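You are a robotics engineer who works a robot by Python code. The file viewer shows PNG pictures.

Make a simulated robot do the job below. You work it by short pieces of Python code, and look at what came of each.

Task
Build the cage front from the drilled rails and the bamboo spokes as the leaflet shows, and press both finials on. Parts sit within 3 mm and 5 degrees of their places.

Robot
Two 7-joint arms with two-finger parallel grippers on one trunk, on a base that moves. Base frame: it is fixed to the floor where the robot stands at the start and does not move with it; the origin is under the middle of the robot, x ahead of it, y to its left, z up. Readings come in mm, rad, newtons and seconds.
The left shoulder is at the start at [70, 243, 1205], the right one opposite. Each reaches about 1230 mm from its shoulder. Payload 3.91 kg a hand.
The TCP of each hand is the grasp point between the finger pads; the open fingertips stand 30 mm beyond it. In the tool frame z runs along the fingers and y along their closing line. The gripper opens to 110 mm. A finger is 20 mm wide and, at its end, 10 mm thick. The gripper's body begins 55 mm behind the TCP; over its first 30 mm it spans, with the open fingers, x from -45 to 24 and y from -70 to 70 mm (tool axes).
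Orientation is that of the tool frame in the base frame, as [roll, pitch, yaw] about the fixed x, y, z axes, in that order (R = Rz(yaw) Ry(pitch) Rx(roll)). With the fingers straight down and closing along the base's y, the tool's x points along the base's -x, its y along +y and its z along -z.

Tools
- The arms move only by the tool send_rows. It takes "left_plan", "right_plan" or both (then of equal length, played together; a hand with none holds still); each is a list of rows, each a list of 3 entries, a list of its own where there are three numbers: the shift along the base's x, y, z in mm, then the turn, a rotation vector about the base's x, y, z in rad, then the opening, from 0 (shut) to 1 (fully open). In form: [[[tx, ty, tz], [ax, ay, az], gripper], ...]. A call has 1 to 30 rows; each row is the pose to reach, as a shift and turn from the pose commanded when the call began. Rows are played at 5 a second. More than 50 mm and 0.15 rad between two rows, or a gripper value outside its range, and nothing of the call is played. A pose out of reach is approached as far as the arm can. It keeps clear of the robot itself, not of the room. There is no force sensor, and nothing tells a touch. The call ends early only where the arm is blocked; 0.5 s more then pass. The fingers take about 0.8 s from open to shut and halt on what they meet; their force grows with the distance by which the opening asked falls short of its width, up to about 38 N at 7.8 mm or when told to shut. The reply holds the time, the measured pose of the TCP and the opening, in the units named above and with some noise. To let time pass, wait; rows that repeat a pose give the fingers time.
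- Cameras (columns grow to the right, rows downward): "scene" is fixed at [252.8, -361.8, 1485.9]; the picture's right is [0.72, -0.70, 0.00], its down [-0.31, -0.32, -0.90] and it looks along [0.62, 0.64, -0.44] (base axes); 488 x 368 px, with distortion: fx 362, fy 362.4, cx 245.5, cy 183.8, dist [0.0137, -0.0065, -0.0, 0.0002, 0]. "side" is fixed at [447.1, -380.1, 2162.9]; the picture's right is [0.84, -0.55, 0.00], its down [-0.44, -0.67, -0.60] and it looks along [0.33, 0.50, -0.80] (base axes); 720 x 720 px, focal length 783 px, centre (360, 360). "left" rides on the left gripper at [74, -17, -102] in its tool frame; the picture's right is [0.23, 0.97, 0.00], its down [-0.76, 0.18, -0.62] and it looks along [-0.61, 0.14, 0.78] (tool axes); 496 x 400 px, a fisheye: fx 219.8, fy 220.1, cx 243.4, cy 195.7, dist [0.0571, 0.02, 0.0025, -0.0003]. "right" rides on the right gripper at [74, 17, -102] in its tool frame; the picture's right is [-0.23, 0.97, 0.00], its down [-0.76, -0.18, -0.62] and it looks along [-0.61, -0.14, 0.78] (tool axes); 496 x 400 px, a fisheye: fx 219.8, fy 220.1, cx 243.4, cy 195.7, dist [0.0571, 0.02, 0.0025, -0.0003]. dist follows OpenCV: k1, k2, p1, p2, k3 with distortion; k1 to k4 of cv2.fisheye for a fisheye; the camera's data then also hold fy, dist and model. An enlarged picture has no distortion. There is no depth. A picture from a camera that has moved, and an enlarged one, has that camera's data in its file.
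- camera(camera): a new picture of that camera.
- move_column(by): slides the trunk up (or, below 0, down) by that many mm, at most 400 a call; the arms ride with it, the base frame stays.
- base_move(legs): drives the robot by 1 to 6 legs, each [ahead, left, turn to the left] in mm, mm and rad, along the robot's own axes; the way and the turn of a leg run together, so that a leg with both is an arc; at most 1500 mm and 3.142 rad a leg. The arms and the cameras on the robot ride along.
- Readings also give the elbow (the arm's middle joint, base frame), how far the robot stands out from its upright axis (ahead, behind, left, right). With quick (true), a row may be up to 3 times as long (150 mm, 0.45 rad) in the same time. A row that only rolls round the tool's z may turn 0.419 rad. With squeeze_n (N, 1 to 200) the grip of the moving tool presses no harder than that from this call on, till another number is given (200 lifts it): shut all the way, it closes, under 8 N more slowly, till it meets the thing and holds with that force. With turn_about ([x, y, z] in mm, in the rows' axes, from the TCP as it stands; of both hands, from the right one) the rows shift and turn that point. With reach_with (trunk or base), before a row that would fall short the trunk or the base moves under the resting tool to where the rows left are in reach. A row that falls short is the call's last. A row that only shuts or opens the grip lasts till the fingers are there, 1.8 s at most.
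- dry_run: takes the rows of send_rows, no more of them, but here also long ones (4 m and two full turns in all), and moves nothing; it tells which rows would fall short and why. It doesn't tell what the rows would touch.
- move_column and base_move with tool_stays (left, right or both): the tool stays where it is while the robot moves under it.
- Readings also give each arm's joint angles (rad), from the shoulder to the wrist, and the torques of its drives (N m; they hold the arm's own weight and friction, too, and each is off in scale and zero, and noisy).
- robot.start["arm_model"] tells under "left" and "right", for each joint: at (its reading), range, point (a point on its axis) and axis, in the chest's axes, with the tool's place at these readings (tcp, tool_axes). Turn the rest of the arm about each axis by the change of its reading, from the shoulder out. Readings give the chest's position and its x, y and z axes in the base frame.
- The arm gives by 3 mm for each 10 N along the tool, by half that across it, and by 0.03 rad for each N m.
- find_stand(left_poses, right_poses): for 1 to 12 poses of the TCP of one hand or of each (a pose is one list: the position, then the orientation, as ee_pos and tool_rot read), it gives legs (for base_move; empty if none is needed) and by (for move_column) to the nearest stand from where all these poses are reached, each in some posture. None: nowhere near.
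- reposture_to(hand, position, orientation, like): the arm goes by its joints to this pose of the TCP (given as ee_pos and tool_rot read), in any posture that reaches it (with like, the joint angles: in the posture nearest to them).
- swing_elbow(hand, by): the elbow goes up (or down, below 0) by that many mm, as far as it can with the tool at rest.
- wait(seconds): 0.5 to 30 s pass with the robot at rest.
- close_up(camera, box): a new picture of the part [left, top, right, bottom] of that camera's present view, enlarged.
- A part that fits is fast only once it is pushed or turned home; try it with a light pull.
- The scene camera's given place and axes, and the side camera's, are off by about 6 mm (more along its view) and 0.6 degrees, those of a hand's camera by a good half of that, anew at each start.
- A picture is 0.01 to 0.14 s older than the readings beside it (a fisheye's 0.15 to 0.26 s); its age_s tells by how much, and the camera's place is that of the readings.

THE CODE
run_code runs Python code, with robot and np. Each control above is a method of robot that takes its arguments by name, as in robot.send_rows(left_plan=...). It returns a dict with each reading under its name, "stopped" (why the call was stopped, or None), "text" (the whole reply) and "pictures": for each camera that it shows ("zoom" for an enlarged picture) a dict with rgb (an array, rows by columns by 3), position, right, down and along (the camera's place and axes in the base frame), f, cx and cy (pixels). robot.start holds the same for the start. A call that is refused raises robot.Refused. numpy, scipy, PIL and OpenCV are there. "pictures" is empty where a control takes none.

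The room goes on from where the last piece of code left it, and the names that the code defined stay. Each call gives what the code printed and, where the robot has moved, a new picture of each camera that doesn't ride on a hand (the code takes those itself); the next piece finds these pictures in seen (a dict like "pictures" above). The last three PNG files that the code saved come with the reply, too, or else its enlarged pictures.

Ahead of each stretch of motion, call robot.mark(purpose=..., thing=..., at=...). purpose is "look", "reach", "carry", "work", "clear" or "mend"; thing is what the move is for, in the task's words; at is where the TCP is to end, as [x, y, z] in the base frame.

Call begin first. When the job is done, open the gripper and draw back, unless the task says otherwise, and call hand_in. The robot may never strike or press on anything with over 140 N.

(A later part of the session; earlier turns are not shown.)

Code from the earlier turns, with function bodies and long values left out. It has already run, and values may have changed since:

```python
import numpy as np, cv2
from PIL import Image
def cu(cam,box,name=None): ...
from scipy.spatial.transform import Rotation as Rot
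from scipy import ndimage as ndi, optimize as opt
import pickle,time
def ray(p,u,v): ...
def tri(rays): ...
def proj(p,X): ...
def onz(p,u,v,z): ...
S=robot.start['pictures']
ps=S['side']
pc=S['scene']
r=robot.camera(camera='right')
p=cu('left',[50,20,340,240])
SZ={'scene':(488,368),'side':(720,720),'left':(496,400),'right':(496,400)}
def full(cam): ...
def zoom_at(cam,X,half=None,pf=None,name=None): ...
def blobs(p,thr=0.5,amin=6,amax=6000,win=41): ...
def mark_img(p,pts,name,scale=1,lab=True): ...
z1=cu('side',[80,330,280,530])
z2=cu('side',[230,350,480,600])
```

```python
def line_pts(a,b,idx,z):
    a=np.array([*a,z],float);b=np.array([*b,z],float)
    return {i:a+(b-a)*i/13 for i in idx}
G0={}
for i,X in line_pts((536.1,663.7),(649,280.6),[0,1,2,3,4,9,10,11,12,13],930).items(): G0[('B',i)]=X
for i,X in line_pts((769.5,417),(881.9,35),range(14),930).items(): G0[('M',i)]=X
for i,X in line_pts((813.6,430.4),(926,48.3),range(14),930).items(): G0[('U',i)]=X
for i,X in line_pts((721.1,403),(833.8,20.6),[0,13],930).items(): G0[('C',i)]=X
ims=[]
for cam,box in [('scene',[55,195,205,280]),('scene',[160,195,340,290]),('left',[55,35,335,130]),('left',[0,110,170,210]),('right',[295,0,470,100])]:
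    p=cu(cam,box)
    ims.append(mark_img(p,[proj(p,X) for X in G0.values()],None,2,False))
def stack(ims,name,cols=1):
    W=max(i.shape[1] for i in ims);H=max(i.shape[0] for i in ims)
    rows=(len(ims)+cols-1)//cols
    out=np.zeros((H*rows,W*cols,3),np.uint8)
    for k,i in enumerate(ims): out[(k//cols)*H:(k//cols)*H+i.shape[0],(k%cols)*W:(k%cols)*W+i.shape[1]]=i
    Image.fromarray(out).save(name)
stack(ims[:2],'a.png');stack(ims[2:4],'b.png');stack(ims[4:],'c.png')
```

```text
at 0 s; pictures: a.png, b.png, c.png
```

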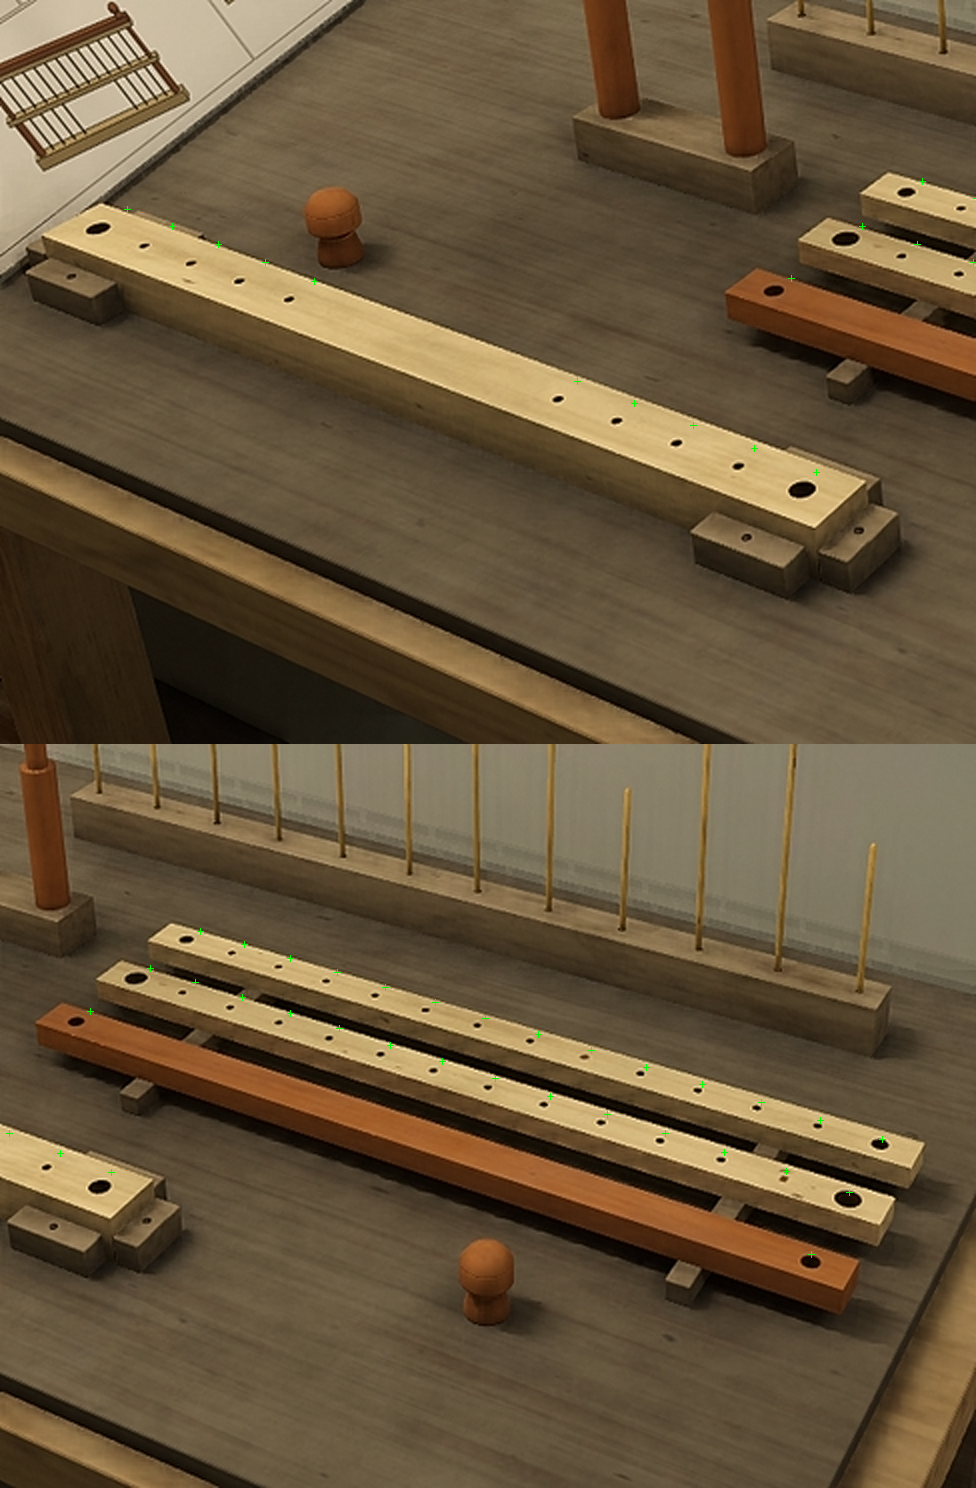

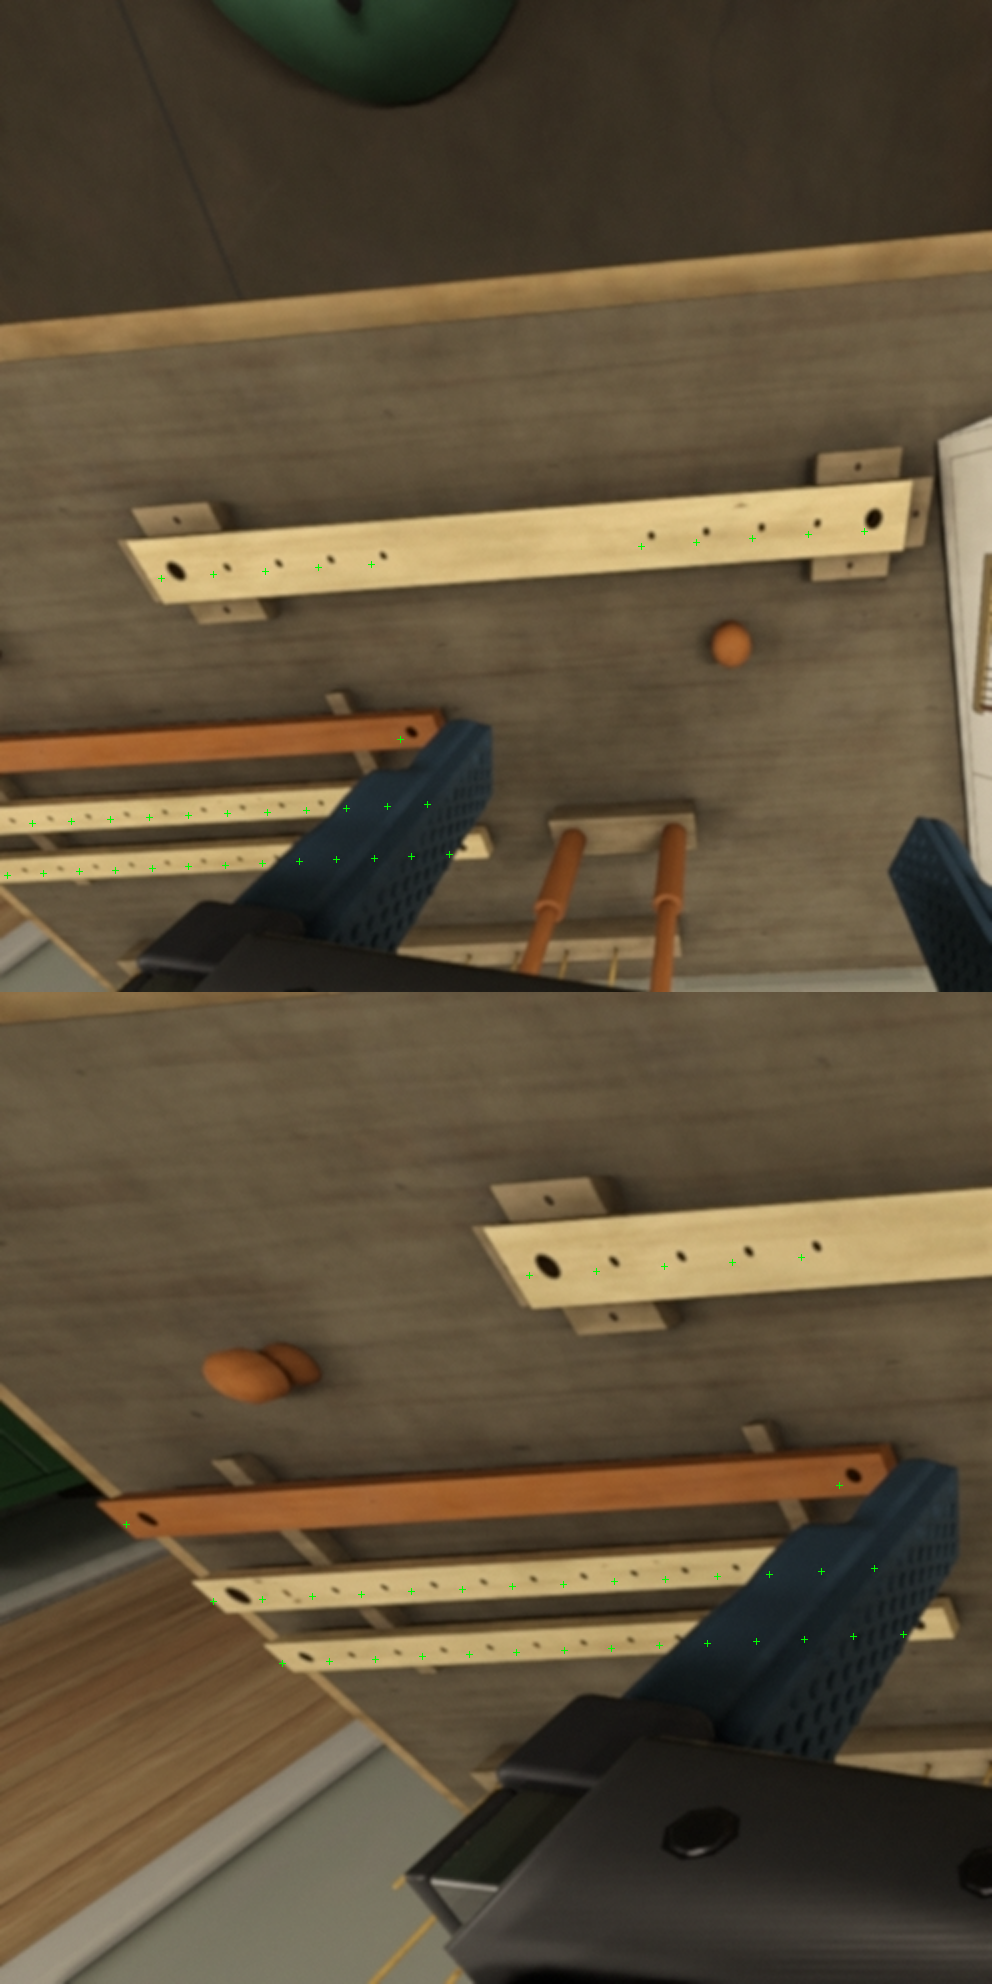

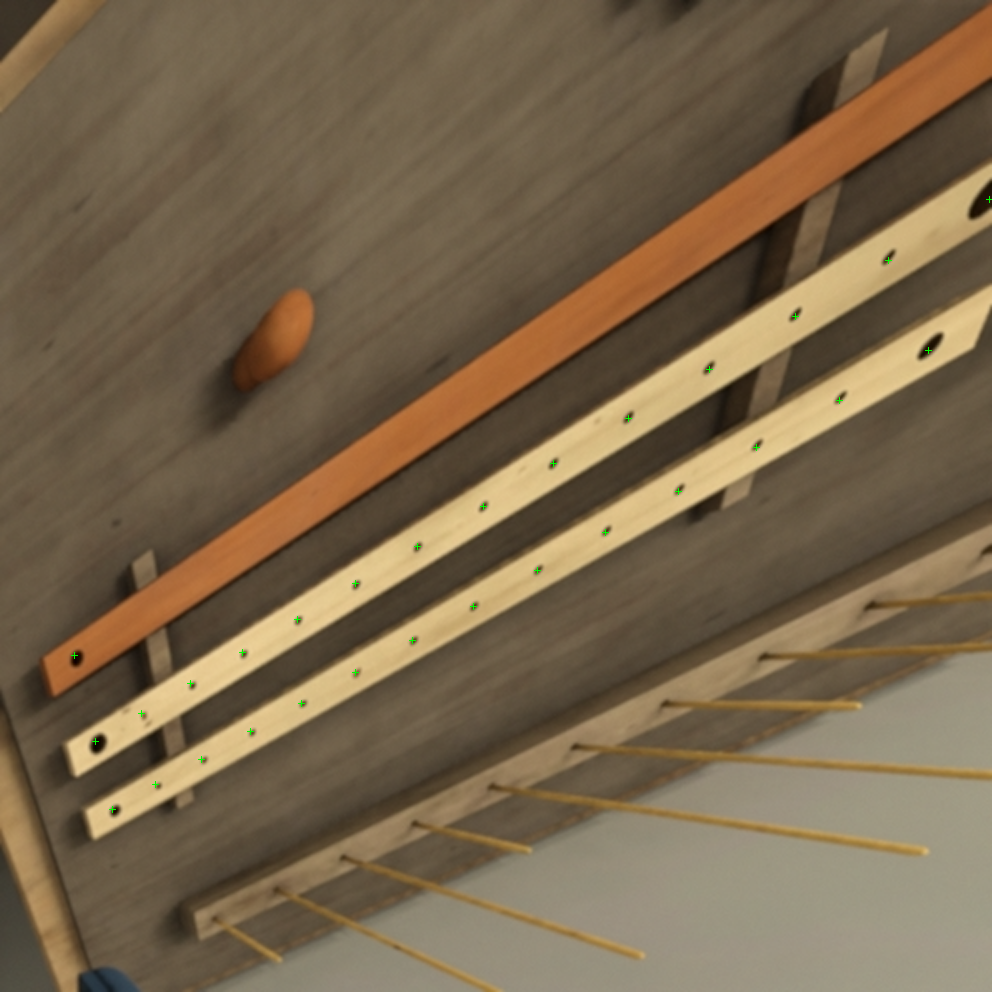

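```python
np.set_printoptions(precision=3,suppress=True,linewidth=160)
t0=time.time()
for k in range(4):
    r=robot.camera(camera='left');p=r['pictures']['left'];print(p['position'],p['right'],p['along'],list(r.keys()))
for k in range(3):
    p=cu('left',[100,50,180,130]);print(p['position'],p['right'],p['along'],p['f'],p['cx'],p['cy'])
print(time.time()-t0)
r=robot.dry_run(left_plan=[[[0,0,0],[0,0,0],1]]);print(r)
print([a for a in dir(robot) if not a.startswith('__')])
```

```text
[ 519.8  572.4 1285.7] [-0.227  0.974 -0.001] [ 0.605  0.14  -0.784] ['stopped', 'text', 'taken', 'pictures']
[ 519.8  572.4 1285.7] [-0.227  0.974 -0.001] [ 0.605  0.14  -0.784] ['stopped', 'text', 'taken', 'pictures']
[ 519.8  572.4 1285.7] [-0.227  0.974 -0.001] [ 0.605  0.14  -0.784] ['stopped', 'text', 'taken', 'pictures']
[ 519.8  572.4 1285.7] [-0.227  0.974 -0.001] [ 0.605  0.14  -0.784] ['stopped', 'text', 'taken', 'pictures']
[ 519.8  572.4 1285.7] [-0.227  0.974 -0.001] [ 0.605  0.14  -0.784] 906.8 769.6 780.1
[ 519.8  572.4 1285.7] [-0.227  0.974 -0.001] [ 0.605  0.14  -0.784] 906.8 769.6 780.1
[ 519.8  572.4 1285.7] [-0.227  0.974 -0.001] [ 0.605  0.14  -0.784] 906.8 769.6 780.1
3.471419095993042
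{'stopped': None, 'text': 'every row is in reach', 'every row is in reach': '', 'pictures': {}}
['Refused', '_answer', '_n', 'start']
at 0 s; pictures: scene, side, 032_zoom.png, 033_zoom.png, 034_zoom.png
```

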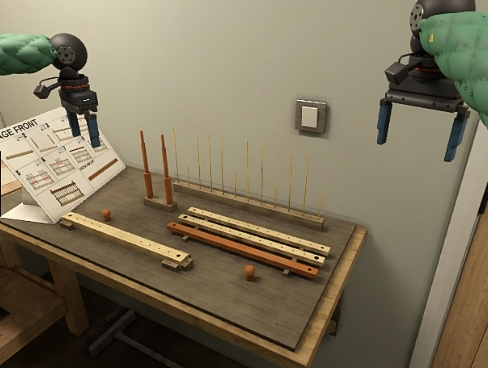

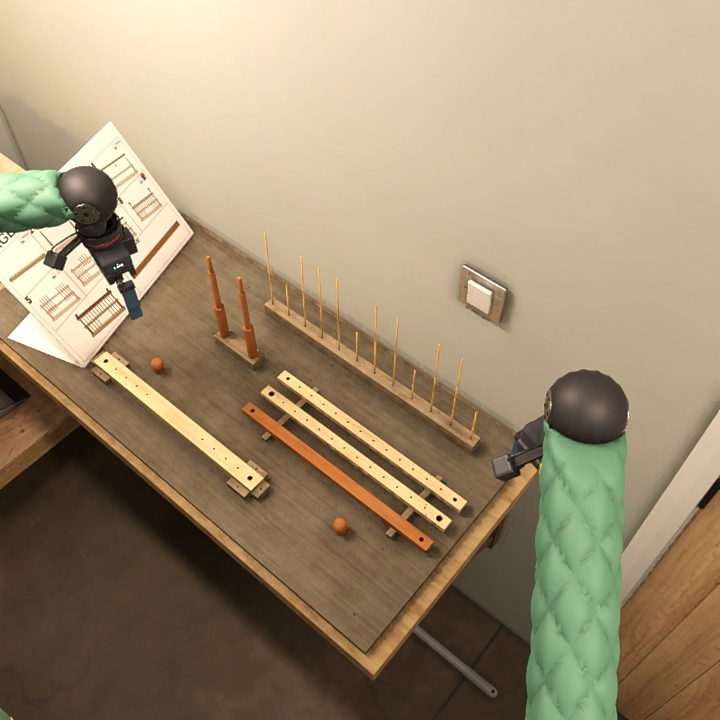

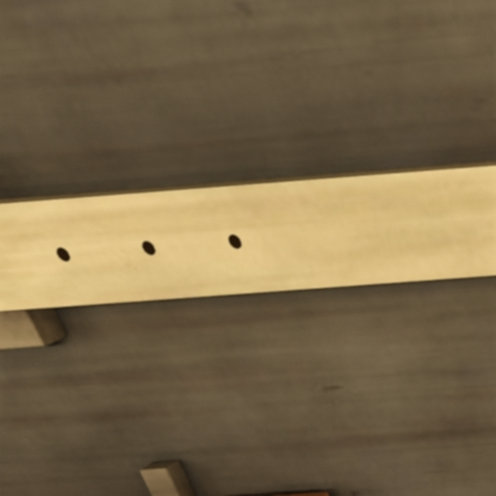

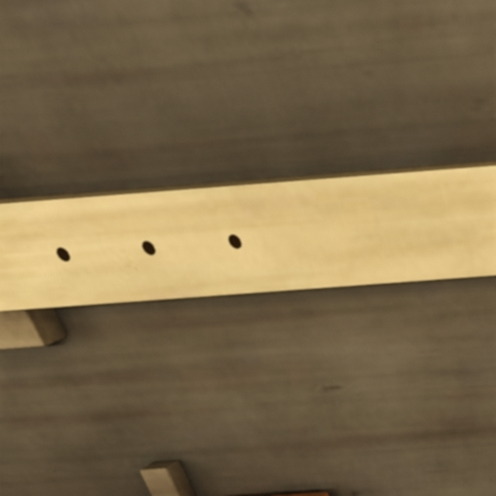

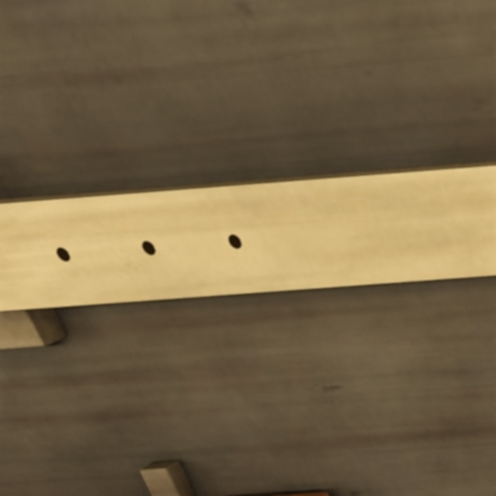

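```python
CAL={c:np.zeros(6) for c in SZ}   # dt (cam frame), rotvec (cam frame)
def axes(p):
    M=np.stack([p['right'],p['down'],p['along']],1).astype(float)
    U,_,Vt=np.linalg.svd(M);return U@Vt
def corr(p,cam,extra=None):
    q=dict(p);M=axes(p);c=CAL[cam]+(0 if extra is None else extra)
    q['position']=np.array(p['position'])+M@c[:3]
    M2=M@Rot.from_rotvec(c[3:]).as_matrix()
    q['right'],q['down'],q['along']=M2.T;q['cam']=cam
    q['raw']=(np.array(p['position'],float),M)
    return q
def fullc(cam): return corr(full(cam),cam)
def zc(cam,X,half=None,pf=None,name=None):
    return corr(zoom_at(cam,X,half,pf or fullc(cam),name),cam)
OBS=[];VIEW={}
def add_obs(p,view,key,u,v,sig=0.7):
    d=np.array([(u-p['cx'])/p['f'],(v-p['cy'])/p['f'],1]);n=np.linalg.norm(d)
    VIEW.setdefault(view,(p['cam'],)+p['raw'])
    OBS.append((view,key,d/n,sig/p['f']))
# rough first pass by hand
def rough(cam,box,pts):
    p=corr(cu(cam,box),cam)
    for k,(u,v) in pts.items(): add_obs(p,cam+'0',k,u/2,v/2,2)
rough('scene',[55,195,205,280],{('B',0):(98,229),('B',13):(802,489),('C',0):(774,291),('M',0):(846,239),('U',0):(906,192)})
rough('scene',[160,195,340,290],{('C',13):(810,1261-744),('M',13):(847,1198-744),('U',13):(879,1143-744)})
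rough('left',[55,35,335,130],{('B',0):(874,519),('B',13):(176,571),('C',0):(411,733)})
rough('left',[0,110,170,210],{('C',13):(147,1519-992),('M',13):(237,1595-992),('U',13):(306,1657-992)})
rough('right',[295,0,470,100],{('C',13):(76,657),('M',13):(98,743),('U',13):(115,810),('U',0):(931,347),('M',1):(889,258)})
ps_=corr(S['side'],'side')
for k,X in G0.items():
    if k[1] in(0,13): u,v=proj(ps_,X);add_obs(ps_,'side0',k,u,v,0.4)
# parameters
RAIL={'B':[536.1,663.7,930,np.arctan2(-383.1,112.9)],'M':[769.5,417,930,np.arctan2(-383.1,112.9)],'U':[813.6,430.4,930,np.arctan2(-383.1,112.9)],'C':[721.1,403,930,np.arctan2(-383.1,112.9)]}
RAIL={k:np.array(v) for k,v in RAIL.items()};PITCH=[30.7];FREE={};VOFF={}
def point(key,RAIL_=None,pitch=None,FREE_=None):
    RAIL_=RAIL_ or RAIL;pitch=pitch or PITCH[0];FREE_=FREE if FREE_ is None else FREE_
    if key[0] in RAIL_:
        r=RAIL_[key[0]];return np.array([r[0]+np.cos(r[3])*pitch*key[1],r[1]+np.sin(r[3])*pitch*key[1],r[2]])
    return FREE_[key]
def bundle(vs=(0.4,0.001),verbose=True):
    cams=list(SZ);rails=list(RAIL);free=list(FREE);hv=[v for v in VIEW if VIEW[v][0] in('left','right') and any(o[0]==v for o in OBS)]
    x0=np.concatenate([CAL[c] for c in cams]+[RAIL[r] for r in rails]+[PITCH]+[FREE[k] for k in free]+[VOFF.get(v,np.zeros(6)) for v in hv])
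    byv={}
    for o in OBS: byv.setdefault(o[0],[]).append(o)
    keys=list({o[1] for o in OBS})
    pre={v:([o[1] for o in L],np.array([o[2] for o in L]),np.array([o[3] for o in L])) for v,L in byv.items()}
    def unpack(x):
        i=0;C={};R={};F={};V={}
        for c in cams: C[c]=x[i:i+6];i+=6
        for r in rails: R[r]=x[i:i+4];i+=4
        pt=x[i];i+=1
        for k in free: F[k]=x[i:i+3];i+=3
        for v in hv: V[v]=x[i:i+6];i+=6
        return C,R,pt,F,V
    def res(x,detail=False):
        C,R,pt,F,V=unpack(x);P={k:point(k,R,pt,F) for k in keys};out=[];det={}
        for v,(ks,D,sg) in pre.items():
            cam,o,M=VIEW[v];c=C[cam]+V.get(v,0)
            Y=((np.array([P[k] for k in ks])-o)@M-c[:3])@Rot.from_rotvec(c[3:]).as_matrix()
            n=np.linalg.norm(Y,axis=1,keepdims=True);e=Y/n-D
            out.append((e/sg[:,None]).ravel());det[v]=(ks,np.linalg.norm(e,axis=1)*n[:,0])
        for c in cams:
            s=(np.array([4,4,8,.007,.007,.007]) if c in('scene','side') else np.array([2,2,3,.004,.004,.004]))
            out.append(C[c]/s)
        for v in hv: out.append(V[v]/np.array([vs[0]]*3+[vs[1]]*3))
        return det if detail else np.concatenate(out)
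    s=opt.least_squares(res,x0,loss='soft_l1',f_scale=2.5,x_scale='jac')
    C,R,pt,F,V=unpack(s.x);CAL.update(C);RAIL.update(R);PITCH[0]=pt;FREE.update(F);VOFF.update(V)
    if verbose:
        for c in cams: print(c,CAL[c][:3],np.degrees(CAL[c][3:]))
        for r in rails: print(r,RAIL[r][:3],np.degrees(RAIL[r][3]))
        print('pitch',pt)
        for v,(ks,e) in res(s.x,True).items(): print(v,len(ks),'rms %.2f max %.2f'%(np.sqrt((e**2).mean()),e.max()),ks[int(e.argmax())],(V[v][:3].round(2),np.degrees(V[v][3:]).round(2)) if v in V else '')
    return s
s=bundle()
def collect(cam,view,keys,half=None,tol=2.5,skip=()):
    pf=fullc(cam);todo=[k for k in keys if k not in skip];n=0;W,H=SZ[cam];diam={}
    while todo:
        k0=todo[0];X=point(k0);u,v=proj(pf,X)
        if not(3<u<W-3 and 3<v<H-3): todo.pop(0);continue
        try: p=zc(cam,X,half,pf)
        except robot.Refused as e: todo.pop(0);continue
        h,w=p['rgb'].shape[:2];dist=(X-p['position'])@p['along'];mmpx=dist/p['f']
        B=blobs(p,0.5,win=int(22/mmpx)|1,amax=40000)
        for k in list(todo):
            u,v=proj(p,point(k));m=9/mmpx
            if k!=k0 and not(m<u<w-m and m<v<h-m): continue
            todo.remove(k)
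            if not B: continue
            b=min(B,key=lambda b:np.hypot(b[0]-u,b[1]-v))
            if np.hypot(b[0]-u,b[1]-v)*mmpx<tol:
                add_obs(p,view,k,b[0],b[1]);n+=1;diam[k]=round(b[3]*((point(k)-p['position'])@p['along'])/p['f'],2)
    return diam
OBS.clear()
for cam in SZ:
    print(cam,collect(cam,cam+'0',list(G0),skip=[('M',12),('U',8)]))
s=bundle()
```

```text
scene [-0.582  0.823  7.737] [-0.042  0.154  0.364]
side [-0.183 -0.272 -4.564] [-0.016 -0.14  -0.362]
left [-0.039  0.33  -0.417] [-0.03  -0.021 -0.051]
right [-0.283 -0.222  0.264] [ 0.005 -0.033 -0.04 ]
B [529.994 668.075 923.677] -73.16007663376134
M [767.256 422.632 922.424] -73.18825411850156
U [811.543 436.233 922.838] -73.18469477915535
C [718.18  407.198 923.928] -73.16867718824929
pitch 30.89707620123472
scene0 8 rms 0.39 max 0.76 ('B', 0) 
left0 6 rms 0.54 max 0.92 ('U', 13) (array([-0.  ,  0.01, -0.01]), array([-0., -0., -0.]))
right0 5 rms 0.59 max 0.87 ('U', 0) (array([-0.01, -0.01,  0.  ]), array([ 0., -0., -0.]))
side0 8 rms 0.10 max 0.19 ('B', 0) 
scene {('B', 0): np.float64(11.52), ('B', 1): np.float64(5.04), ('B', 2): np.float64(4.58), ('B', 3): np.float64(4.85), ('B', 4): np.float64(4.77), ('B', 9): np.float64(4.44), ('B', 10): np.float64(4.44), ('B', 11): np.float64(4.5), ('B', 12): np.float64(4.64), ('C', 0): np.float64(8.86), ('B', 13): np.float64(10.41), ('M', 0): np.float64(12.34), ('M', 1): np.float64(4.09), ('M', 2): np.float64(4.0), ('M', 3): np.float64(4.13), ('M', 4): np.float64(4.16), ('U', 0): np.float64(8.31), ('U', 1): np.float64(4.24), ('U', 2): np.float64(4.0), ('U', 3): np.float64(4.1), ('M', 5): np.float64(4.26), ('M', 6): np.float64(4.23), ('M', 7): np.float64(4.37), ('M', 8): np.float64(4.24), ('U', 4): np.float64(4.05), ('U', 5): np.float64(4.14),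 ('U', 6): np.float64(4.24), ('U', 7): np.float64(4.44), ('M', 9): np.float64(4.15), ('M', 10): np.float64(4.06), ('M', 11): np.float64(4.11), ('U', 9): np.float64(4.26), ('U', 10): np.float64(4.13), ('U', 11): np.float64(4.23), ('M', 13): np.float64(12.53), ('U', 12): np.float64(4.28), ('U', 13): np.float64(8.65), ('C', 13): np.float64(8.66)}
side {('B', 0): np.float64(10.45), ('B', 1): np.float64(4.34), ('B', 2): np.float64(4.32), ('B', 3): np.float64(4.28), ('B', 4): np.float64(4.19), ('B', 9): np.float64(4.15), ('B', 10): np.float64(4.18), ('B', 11): np.float64(4.27), ('B', 12): np.float64(4.23), ('B', 13): np.float64(10.25), ('C', 0): np.float64(8.63), ('M', 0): np.float64(12.15), ('M', 1): np.float64(3.96), ('M', 2): np.float64(3.86), ('M', 3): np.float64(4.09), ('M', 4): np.float64(4.11), ('U', 0): np.float64(8.06), ('U', 1): np.float64(3.97), ('U', 2): np.float64(3.86), ('U', 3): np.float64(3.97), ('M', 5): np.float64(4.05), ('M', 6): np.float64(4.06), ('M', 7): np.float64(3.93), ('M', 8): np.float64(3.94), ('M', 9): np.float64(3.97), ('U', 4): np.float64(4.01), ('U', 5): np.float64(4.03), ('U', 6): np.float64(4.03), ('U', 7): np.float64(3.96), ('M', 10): np.float64(3.94), ('M', 11): np.float64(3.96), ('M', 13): np.float64(12.17), ('U', 9): np.float64(3.98), ('U', 10): np.float64(3.96), ('U', 11): np.float64(4.01), ('U', 12): np.float64(4.14), ('C', 13): np.float64(8.6), ('U', 13): np.float64(8.27)}
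left {('B', 0): np.float64(12.19), ('B', 1): np.float64(4.68), ('B', 2): np.float64(4.76), ('B', 3): np.float64(4.75), ('B', 4): np.float64(4.64), ('B', 9): np.float64(5.07), ('B', 10): np.float64(5.05), ('B', 11): np.float64(5.29), ('B', 12): np.float64(5.38), ('B', 13): np.float64(13.72), ('M', 3): np.float64(4.43), ('C', 0): np.float64(9.52), ('M', 4): np.float64(4.57), ('M', 5): np.float64(4.58), ('M', 6): np.float64(4.69), ('M', 7): np.float64(4.64), ('M', 8): np.float64(5.03), ('U', 5): np.float64(3.02), ('U', 6): np.float64(4.24), ('U', 7): np.float64(4.34), ('U', 9): np.float64(4.33), ('M', 9): np.float64(4.38), ('M', 10): np.float64(4.56), ('M', 11): np.float64(4.4), ('M', 13): np.float64(16.51), ('U', 10): np.float64(4.27), ('U', 11): np.float64(4.28), ('U', 12): np.float64(4.39), ('U', 13): np.float64(10.03), ('C', 13): np.float64(12.06)}
right {('M', 1): np.float64(7.68), ('M', 2): np.float64(7.08), ('M', 3): np.float64(7.35), ('M', 4): np.float64(6.87), ('M', 5): np.float64(6.58), ('M', 6): np.float64(6.3), ('M', 7): np.float64(5.09), ('M', 8): np.float64(5.1), ('M', 9): np.float64(4.76), ('M', 10): np.float64(4.79), ('U', 0): np.float64(16.79), ('U', 1): np.float64(7.47), ('U', 2): np.float64(7.31), ('U', 3): np.float64(5.95), ('U', 4): np.float64(5.71), ('U', 5): np.float64(4.82), ('U', 6): np.float64(4.59), ('U', 7): np.float64(3.93), ('U', 10): np.float64(4.48), ('M', 11): np.float64(5.25), ('M', 13): np.float64(15.21), ('U', 11): np.float64(5.12), ('U', 12): np.float64(4.46), ('U', 13): np.float64(9.74), ('C', 13): np.float64(11.23)}
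scene [ 0.332 -0.132  9.585] [-0.153  0.12   0.406]
side [-0.951 -0.124 -6.573] [-0.007 -0.09  -0.422]
left [ 0.     0.474 -0.858] [-0.069  0.075 -0.036]
right [-0.331 -0.567  1.049] [-0.012 -0.119 -0.029]
B [530.067 668.708 922.363] -73.1474812810226
M [767.866 423.154 920.794] -73.14372376227416
U [812.454 436.966 920.923] -73.14752326721512
C [718.671 407.642 922.417] -73.1336939500943
pitch 30.95819683976441
scene0 38 rms 0.08 max 0.16 ('U', 10) 
side0 38 rms 0.02 max 0.05 ('B', 0) 
left0 30 rms 0.09 max 0.26 ('U', 6) (array([ 0.  ,  0.02, -0.02]), array([-0.,  0., -0.]))
right0 25 rms 0.14 max 0.28 ('M', 10) (array([-0.01, -0.02,  0.02]), array([-0.  , -0.01, -0.  ]))
at 0 s; pictures: 064_zoom.png, 066_zoom.png, 067_zoom.png
```

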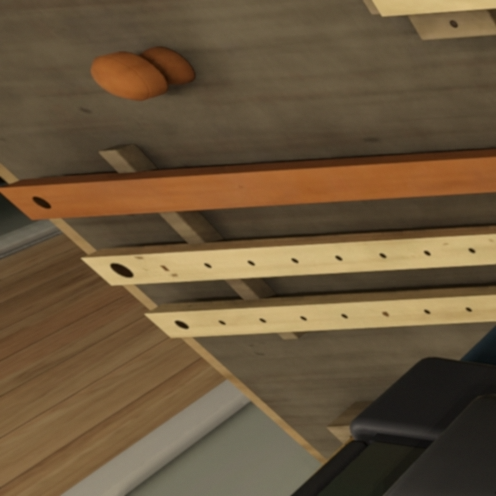

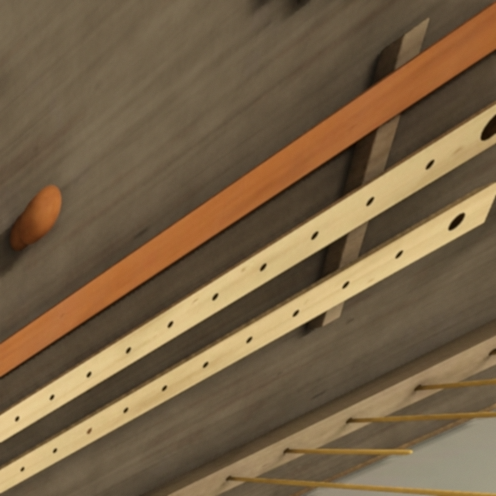

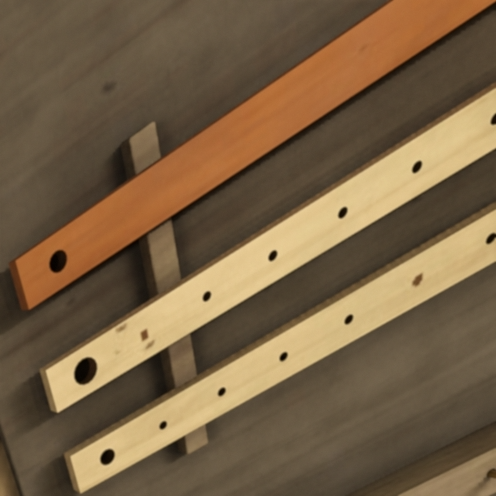

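```python
def frame():
    global O,ES,EN,EZ,TH
    r=RAIL['B'];O=np.array([r[0],r[1],0.]);ES=np.array([np.cos(r[3]),np.sin(r[3]),0]);EN=np.array([-ES[1],ES[0],0]);EZ=np.array([0,0,1.]);TH=np.arctan2(EN[1],EN[0])
frame()
def Wd(s,n,z): return O+ES*s+EN*n+EZ*z
def Tb(X): d=np.asarray(X)-O;return np.array([d@ES,d@EN,d@EZ])
def triz(cams_boxes_uv):
    return tri([ray(p,*uv) for p,uv in cams_boxes_uv])
A=corr(cu('side',[175,245,305,375]),'side');Bq=corr(cu('scene',[130,115,340,285]),'scene');Cq=corr(cu('side',[245,220,495,470]),'side')
for n,a,b in [('post1',(184,65),(76,68)),('post2',(357,183),(168,87)),('post1base',(276,499),(116,357)),('post2base',(432,611),(201,383))]:
    X,e=triz([(A,a),(Bq,(b[0]/2,b[1]/2))]);print(n,X.round(1),Tb(X).round(1),np.round(e,1))
tops=[((57,38),(217,55)),((119,188),(279,204)),((162,104),(320,72)),((213,137),(371,82)),((266,170),(425,92)),((323,323),(488,252)),((378,241),(541,113)),((441,282),(608,124)),((488,433),(667,292)),((561,358),(736,148)),((626,400),(808,160)),((667,551),(865,337))]
bots=[((80,241),(238,295)),((126,273),(286,308)),((173,305),(334,321)),((222,338),(384,334)),((271,372),(436,348)),((322,405),(490,361)),((373,441),(545,376)),((426,477),(603,391)),((480,514),(663,407)),((535,551),(724,423)),((592,590),(789,440)),((651,629),(855,457))]
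for i in range(12):
    X,e=triz([(Cq,tops[i][0]),(Bq,np.array(tops[i][1])/2)]);Y,e2=triz([(Cq,bots[i][0]),(Bq,np.array(bots[i][1])/2)])
    print(i,Tb(X).round(1),round(e[0],1),Tb(Y).round(1),round(e2[0],1))
for k in RAIL: print(k,Tb(RAIL[k][:3]))
def rect(p,org,ex,ey,w,h,res):
    # picture of the plane org+ex*a+ey*b, a in 0..w, b in 0..h (b downward in the picture)
    a,b=np.meshgrid((np.arange(int(w/res))+.5)*res,(np.arange(int(h/res))+.5)*res)
    X=org+a[...,None]*ex+b[...,None]*ey;uv=proj(p,X)-.5
    return cv2.remap(p['rgb'],uv[...,0].astype('f4'),uv[...,1].astype('f4'),cv2.INTER_CUBIC)
```

```text
post1 [ 759.4  601.6 1146.6] [ 130.7  200.  1146.6] [0.2 0.2]
post2 [ 782.8  525.5 1145.7] [ 210.3  200.4 1145.7] [0.2 0.2]
post1base [757.  596.6 927.2] [134.8 196.2 927.2] [0.1 0.1]
post2base [780.8 521.5 925.7] [213.6 197.2 925.7] [0.3 0.3]
0 [ 147.2  325.7 1123. ] 0.2 [151.1 318.9 928.6] 0.2
1 [ 196.   322.4 1014.3] 0.5 [197.5 318.8 928.2] 0.3
2 [ 241.5  325.  1124.4] 0.1 [242.9 319.1 927.6] 0.2
3 [ 285.4  325.1 1123.8] 0.2 [289.1 319.1 927.7] 0.2
4 [ 329.5  325.9 1123.3] 0.1 [335.2 318.9 927.5] 0.0
5 [ 379.5  322.5 1013.8] 0.0 [380.9 319.8 927.9] 0.0
6 [ 420.5  326.2 1123.1] 0.1 [427.  318.9 927.9] 0.0
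7 [ 470.9  324.7 1124.5] 0.1 [473.3 318.9 928.1] 0.1
8 [ 517.9  321.4 1014.9] 0.6 [519.3 318.9 927.8] 0.3
9 [ 560.3  325.5 1123.5] 0.0 [564.6 319.3 927.5] 0.2
10 [ 608.1  324.4 1124.6] 0.2 [611.2 319.1 927.7] 0.4
11 [ 655.1  321.8 1014.7] 0.1 [656.9 320.  927.3] 0.1
B [  0.      0.    922.363]
M [303.949 156.398 920.794]
U [303.657 203.076 920.923]
C [304.533 104.819 922.417]
at 0 s; pictures: 068_zoom.png, 069_zoom.png, 070_zoom.png
```

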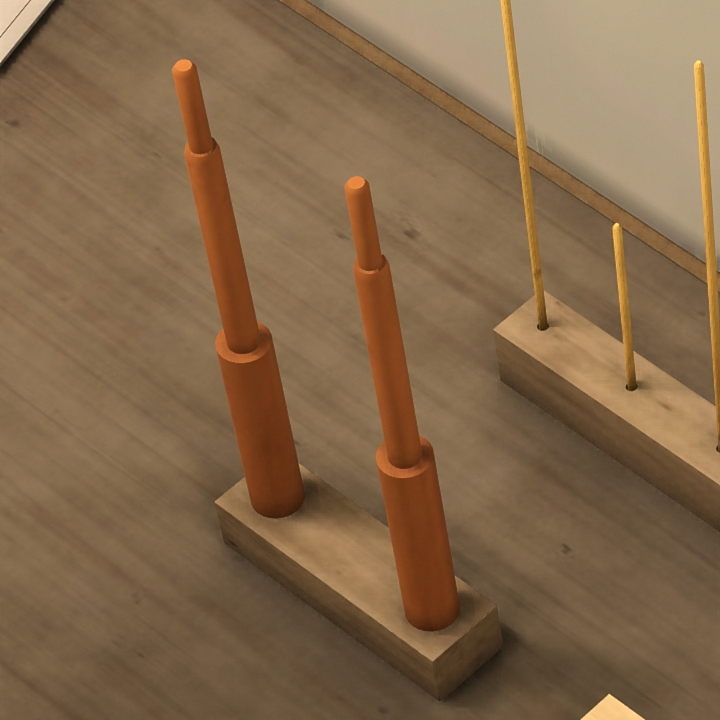

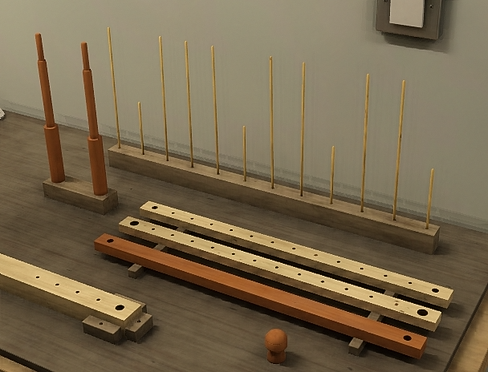

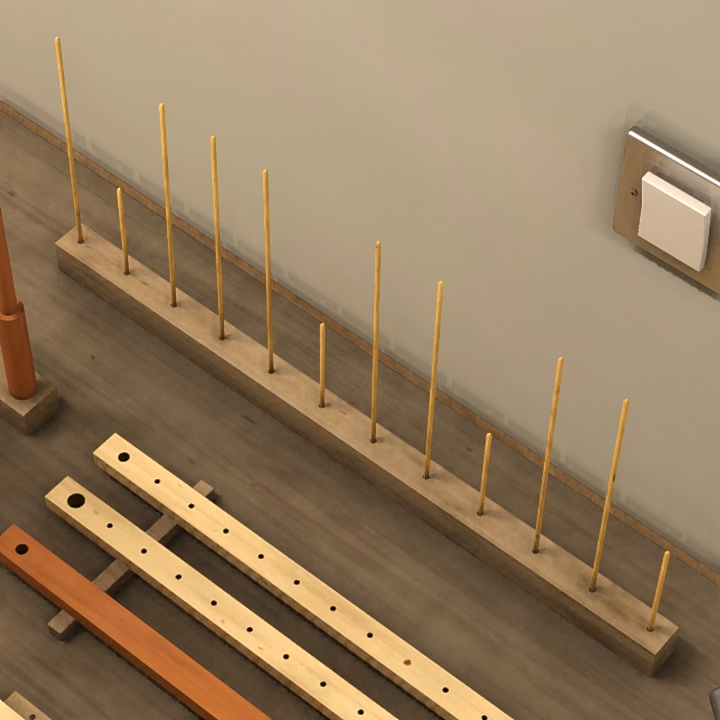

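```python
SPT=[];SPB=[]
for i in range(12):
    SPT.append(triz([(Cq,tops[i][0]),(Bq,np.array(tops[i][1])/2)])[0]);SPB.append(triz([(Cq,bots[i][0]),(Bq,np.array(bots[i][1])/2)])[0])
p=corr(cu('right',[355,70,490,175]),'right')
pts=[proj(p,X) for X in SPT+SPB]+[proj(p,[b[0],b[1],t[2]]) for t,b in zip(SPT,SPB)]
mark_img(p,pts,'a.png',2)
p=corr(cu('left',[165,160,255,250]),'left')
PT=[triz([(A,a),(Bq,(b[0]/2,b[1]/2))])[0] for a,b in [((184,65),(76,68)),((357,183),(168,87)),((276,499),(116,357)),((432,611),(201,383)),((244,343),(103,251)),((405,458),(190,275))]]
print([Tb(x) for x in PT])
mark_img(p,[proj(p,X) for X in PT]+[proj(p,[PT[2][0],PT[2][1],PT[4][2]]),proj(p,[PT[3][0],PT[3][1],PT[5][2]])],'b.png',2)
p=zc('scene',Wd(172,198,1030),65)
im=rect(p,Wd(100,198,1170),ES,-EZ,150,280,0.3);Image.fromarray(im).save('c.png')
```

```text
[array([ 130.671,  200.036, 1146.631]), array([ 210.326,  200.405, 1145.684]), array([134.794, 196.242, 927.152]), array([213.573, 197.247, 925.653]), array([ 133.844,  198.146, 1011.931]), array([ 212.727,  198.516, 1010.51 ])]
at 0 s; pictures: a.png, b.png, c.png
```

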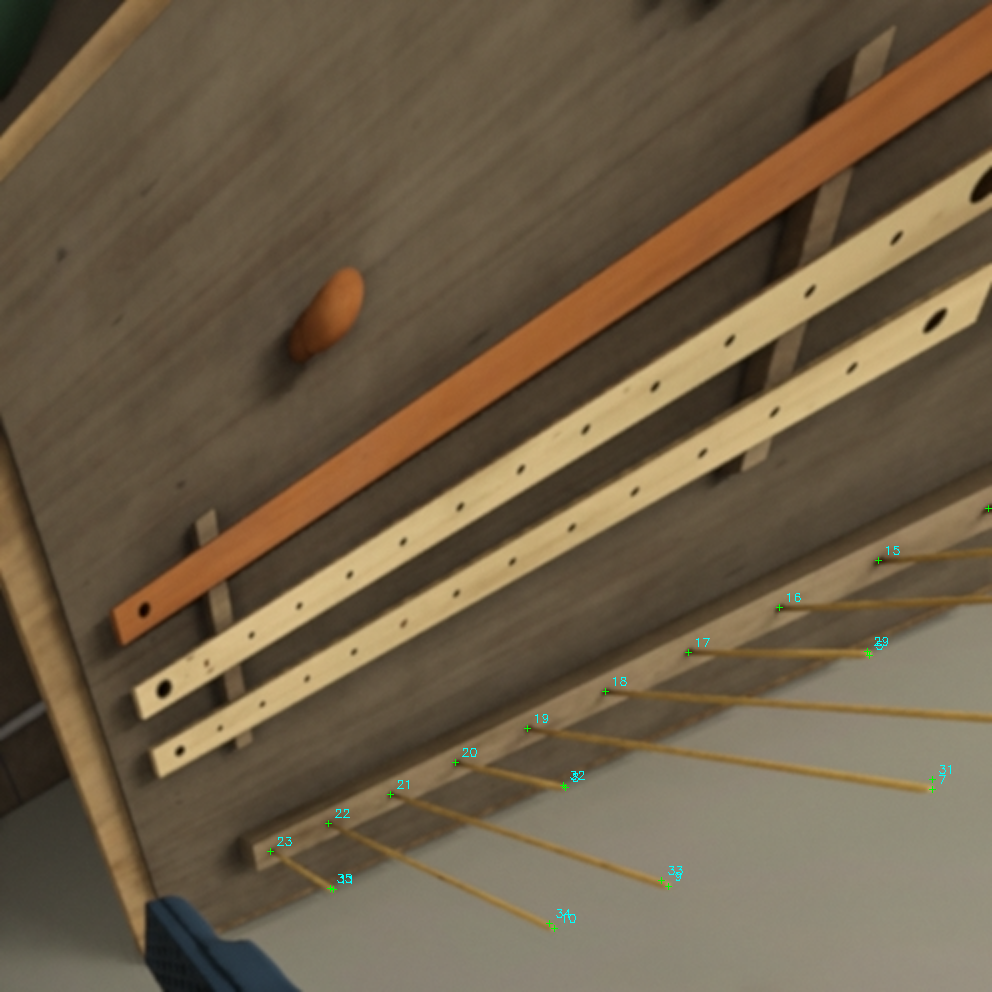

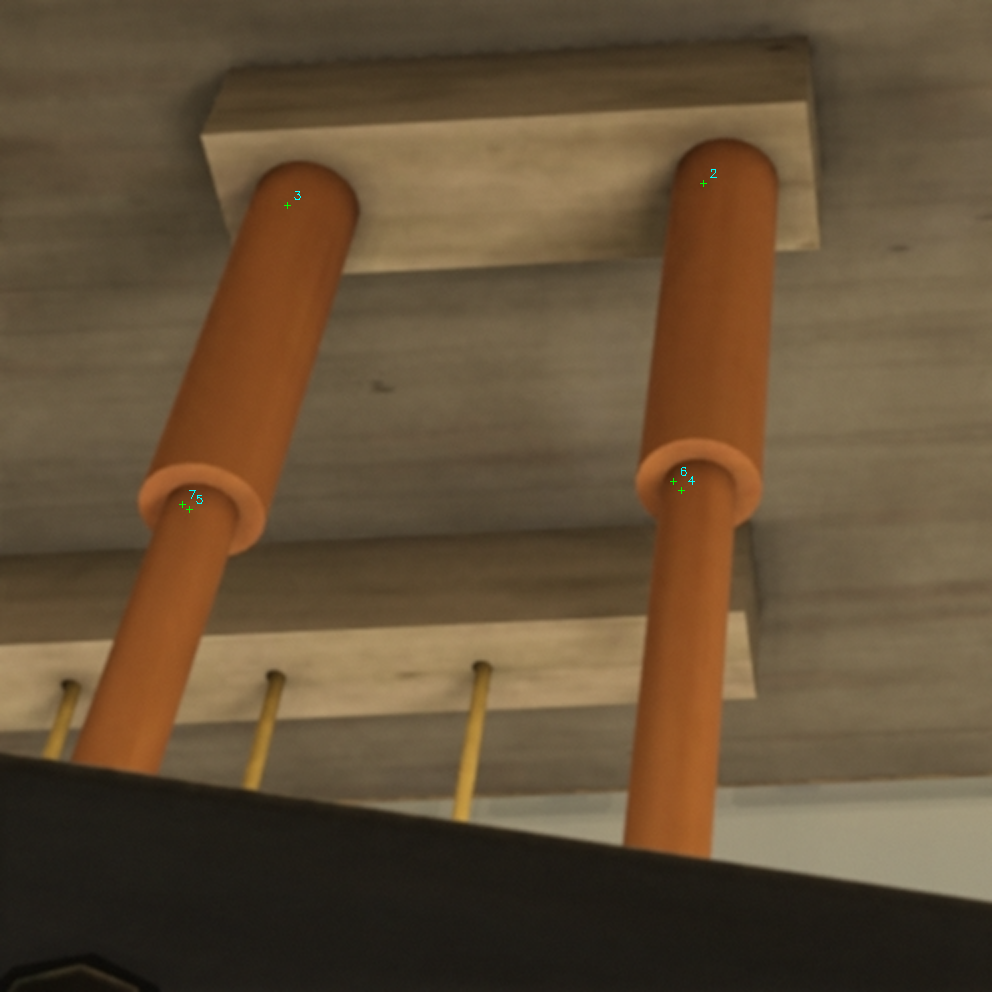

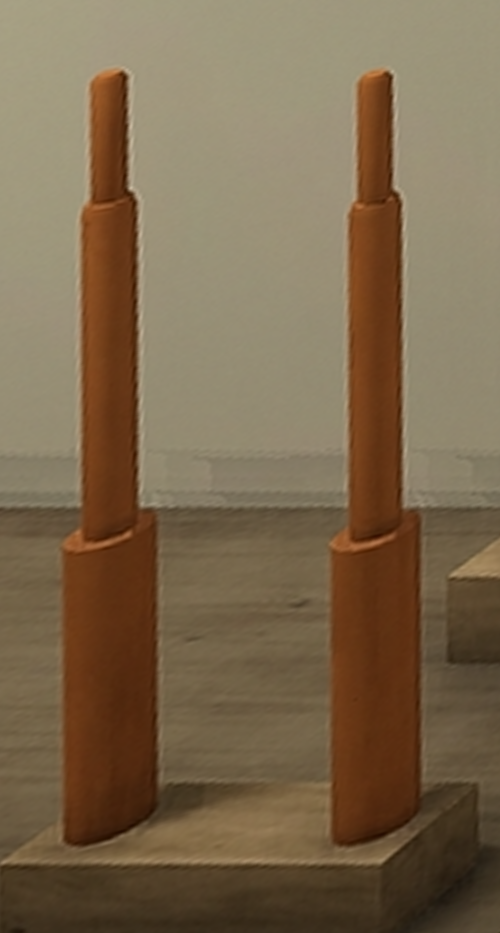

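```python
ims=[]
f1=zc('scene',Wd(72,66,915),20);f2=zc('side',Wd(72,66,915),24);f3=zc('scene',Wd(585,35,915),20);f4=zc('side',Wd(585,35,915),24)
f5=zc('side',SPT[4],12);f6=zc('side',Wd(210.3,200.4,1130),24)
stack([cv2.resize(q['rgb'],None,fx=488/q['rgb'].shape[1],fy=488/q['rgb'].shape[1],interpolation=cv2.INTER_AREA) for q in (f1,f2,f3,f4,f5,f6)],'a.png',2)
sc0=corr(S['scene'],'scene');sd0=corr(S['side'],'side')
L1=corr(cu('scene',[0,100,130,230]),'scene');L2=corr(cu('side',[0,110,240,380]),'side')
for n,a,b in [('leaf bottom near',(154,355),(225,688)),('leaf bottom far',(359,192),(518,328))]:
    X,e=triz([(L1,a),(L2,b)]);print(n,X.round(0),Tb(X).round(0),np.round(e,1))
lf=corr(cu('left',[360,190,470,300]),'left')
X,e=triz([(lf,(496-245*.496,776*.496)),(L2,(295,30))]);print('leaf top far',X.round(0),Tb(X).round(0),e)
X,e=triz([(Bq,(878/2,80/2)),(sd0,(499,324))]);print('switch',X.round(0),Tb(X).round(0),e)
X,e=triz([(Bq,(781/2,47/2)),(Cq,(638,232))]);print('switch rocker',X.round(0),Tb(X).round(0),e)
for n,a,b in [('table corner FR',(293,352),(366,651)),('table corner BR',(357,226),None)]:
    print(n,Tb(onz(sd0,*b,900)) if b else Tb(onz(corr(cu('scene',[300,190,400,260]),'scene'),0,0,900)))
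q=zc('scene',point(('B',13)),30,name='b.png')
q2=zc('side',point(('M',0)),45,name='c.png')
```

```text
leaf bottom near [489. 695. 900.] [-37. -32. 900.] [0.1 0.1]
leaf bottom far [841. 922. 904.] [-152.  371.  904.] [0.5 0.5]
leaf top far [ 759. 1049. 1162.] [-297.  329. 1162.] [0.33805708562412073, 0.3380570856241865]
switch [1096.  189. 1155.] [ 624.  403. 1155.] [0.7994956781916752, 0.7994956781917739]
switch rocker [1074.  251. 1169.] [ 558.  400. 1169.] [1.1320572704683498, 1.1320572704685405]
table corner FR [749.971 -92.228 900.   ]
table corner BR [516.97  539.443 900.   ]
at 0 s; pictures: a.png, b.png, c.png
```

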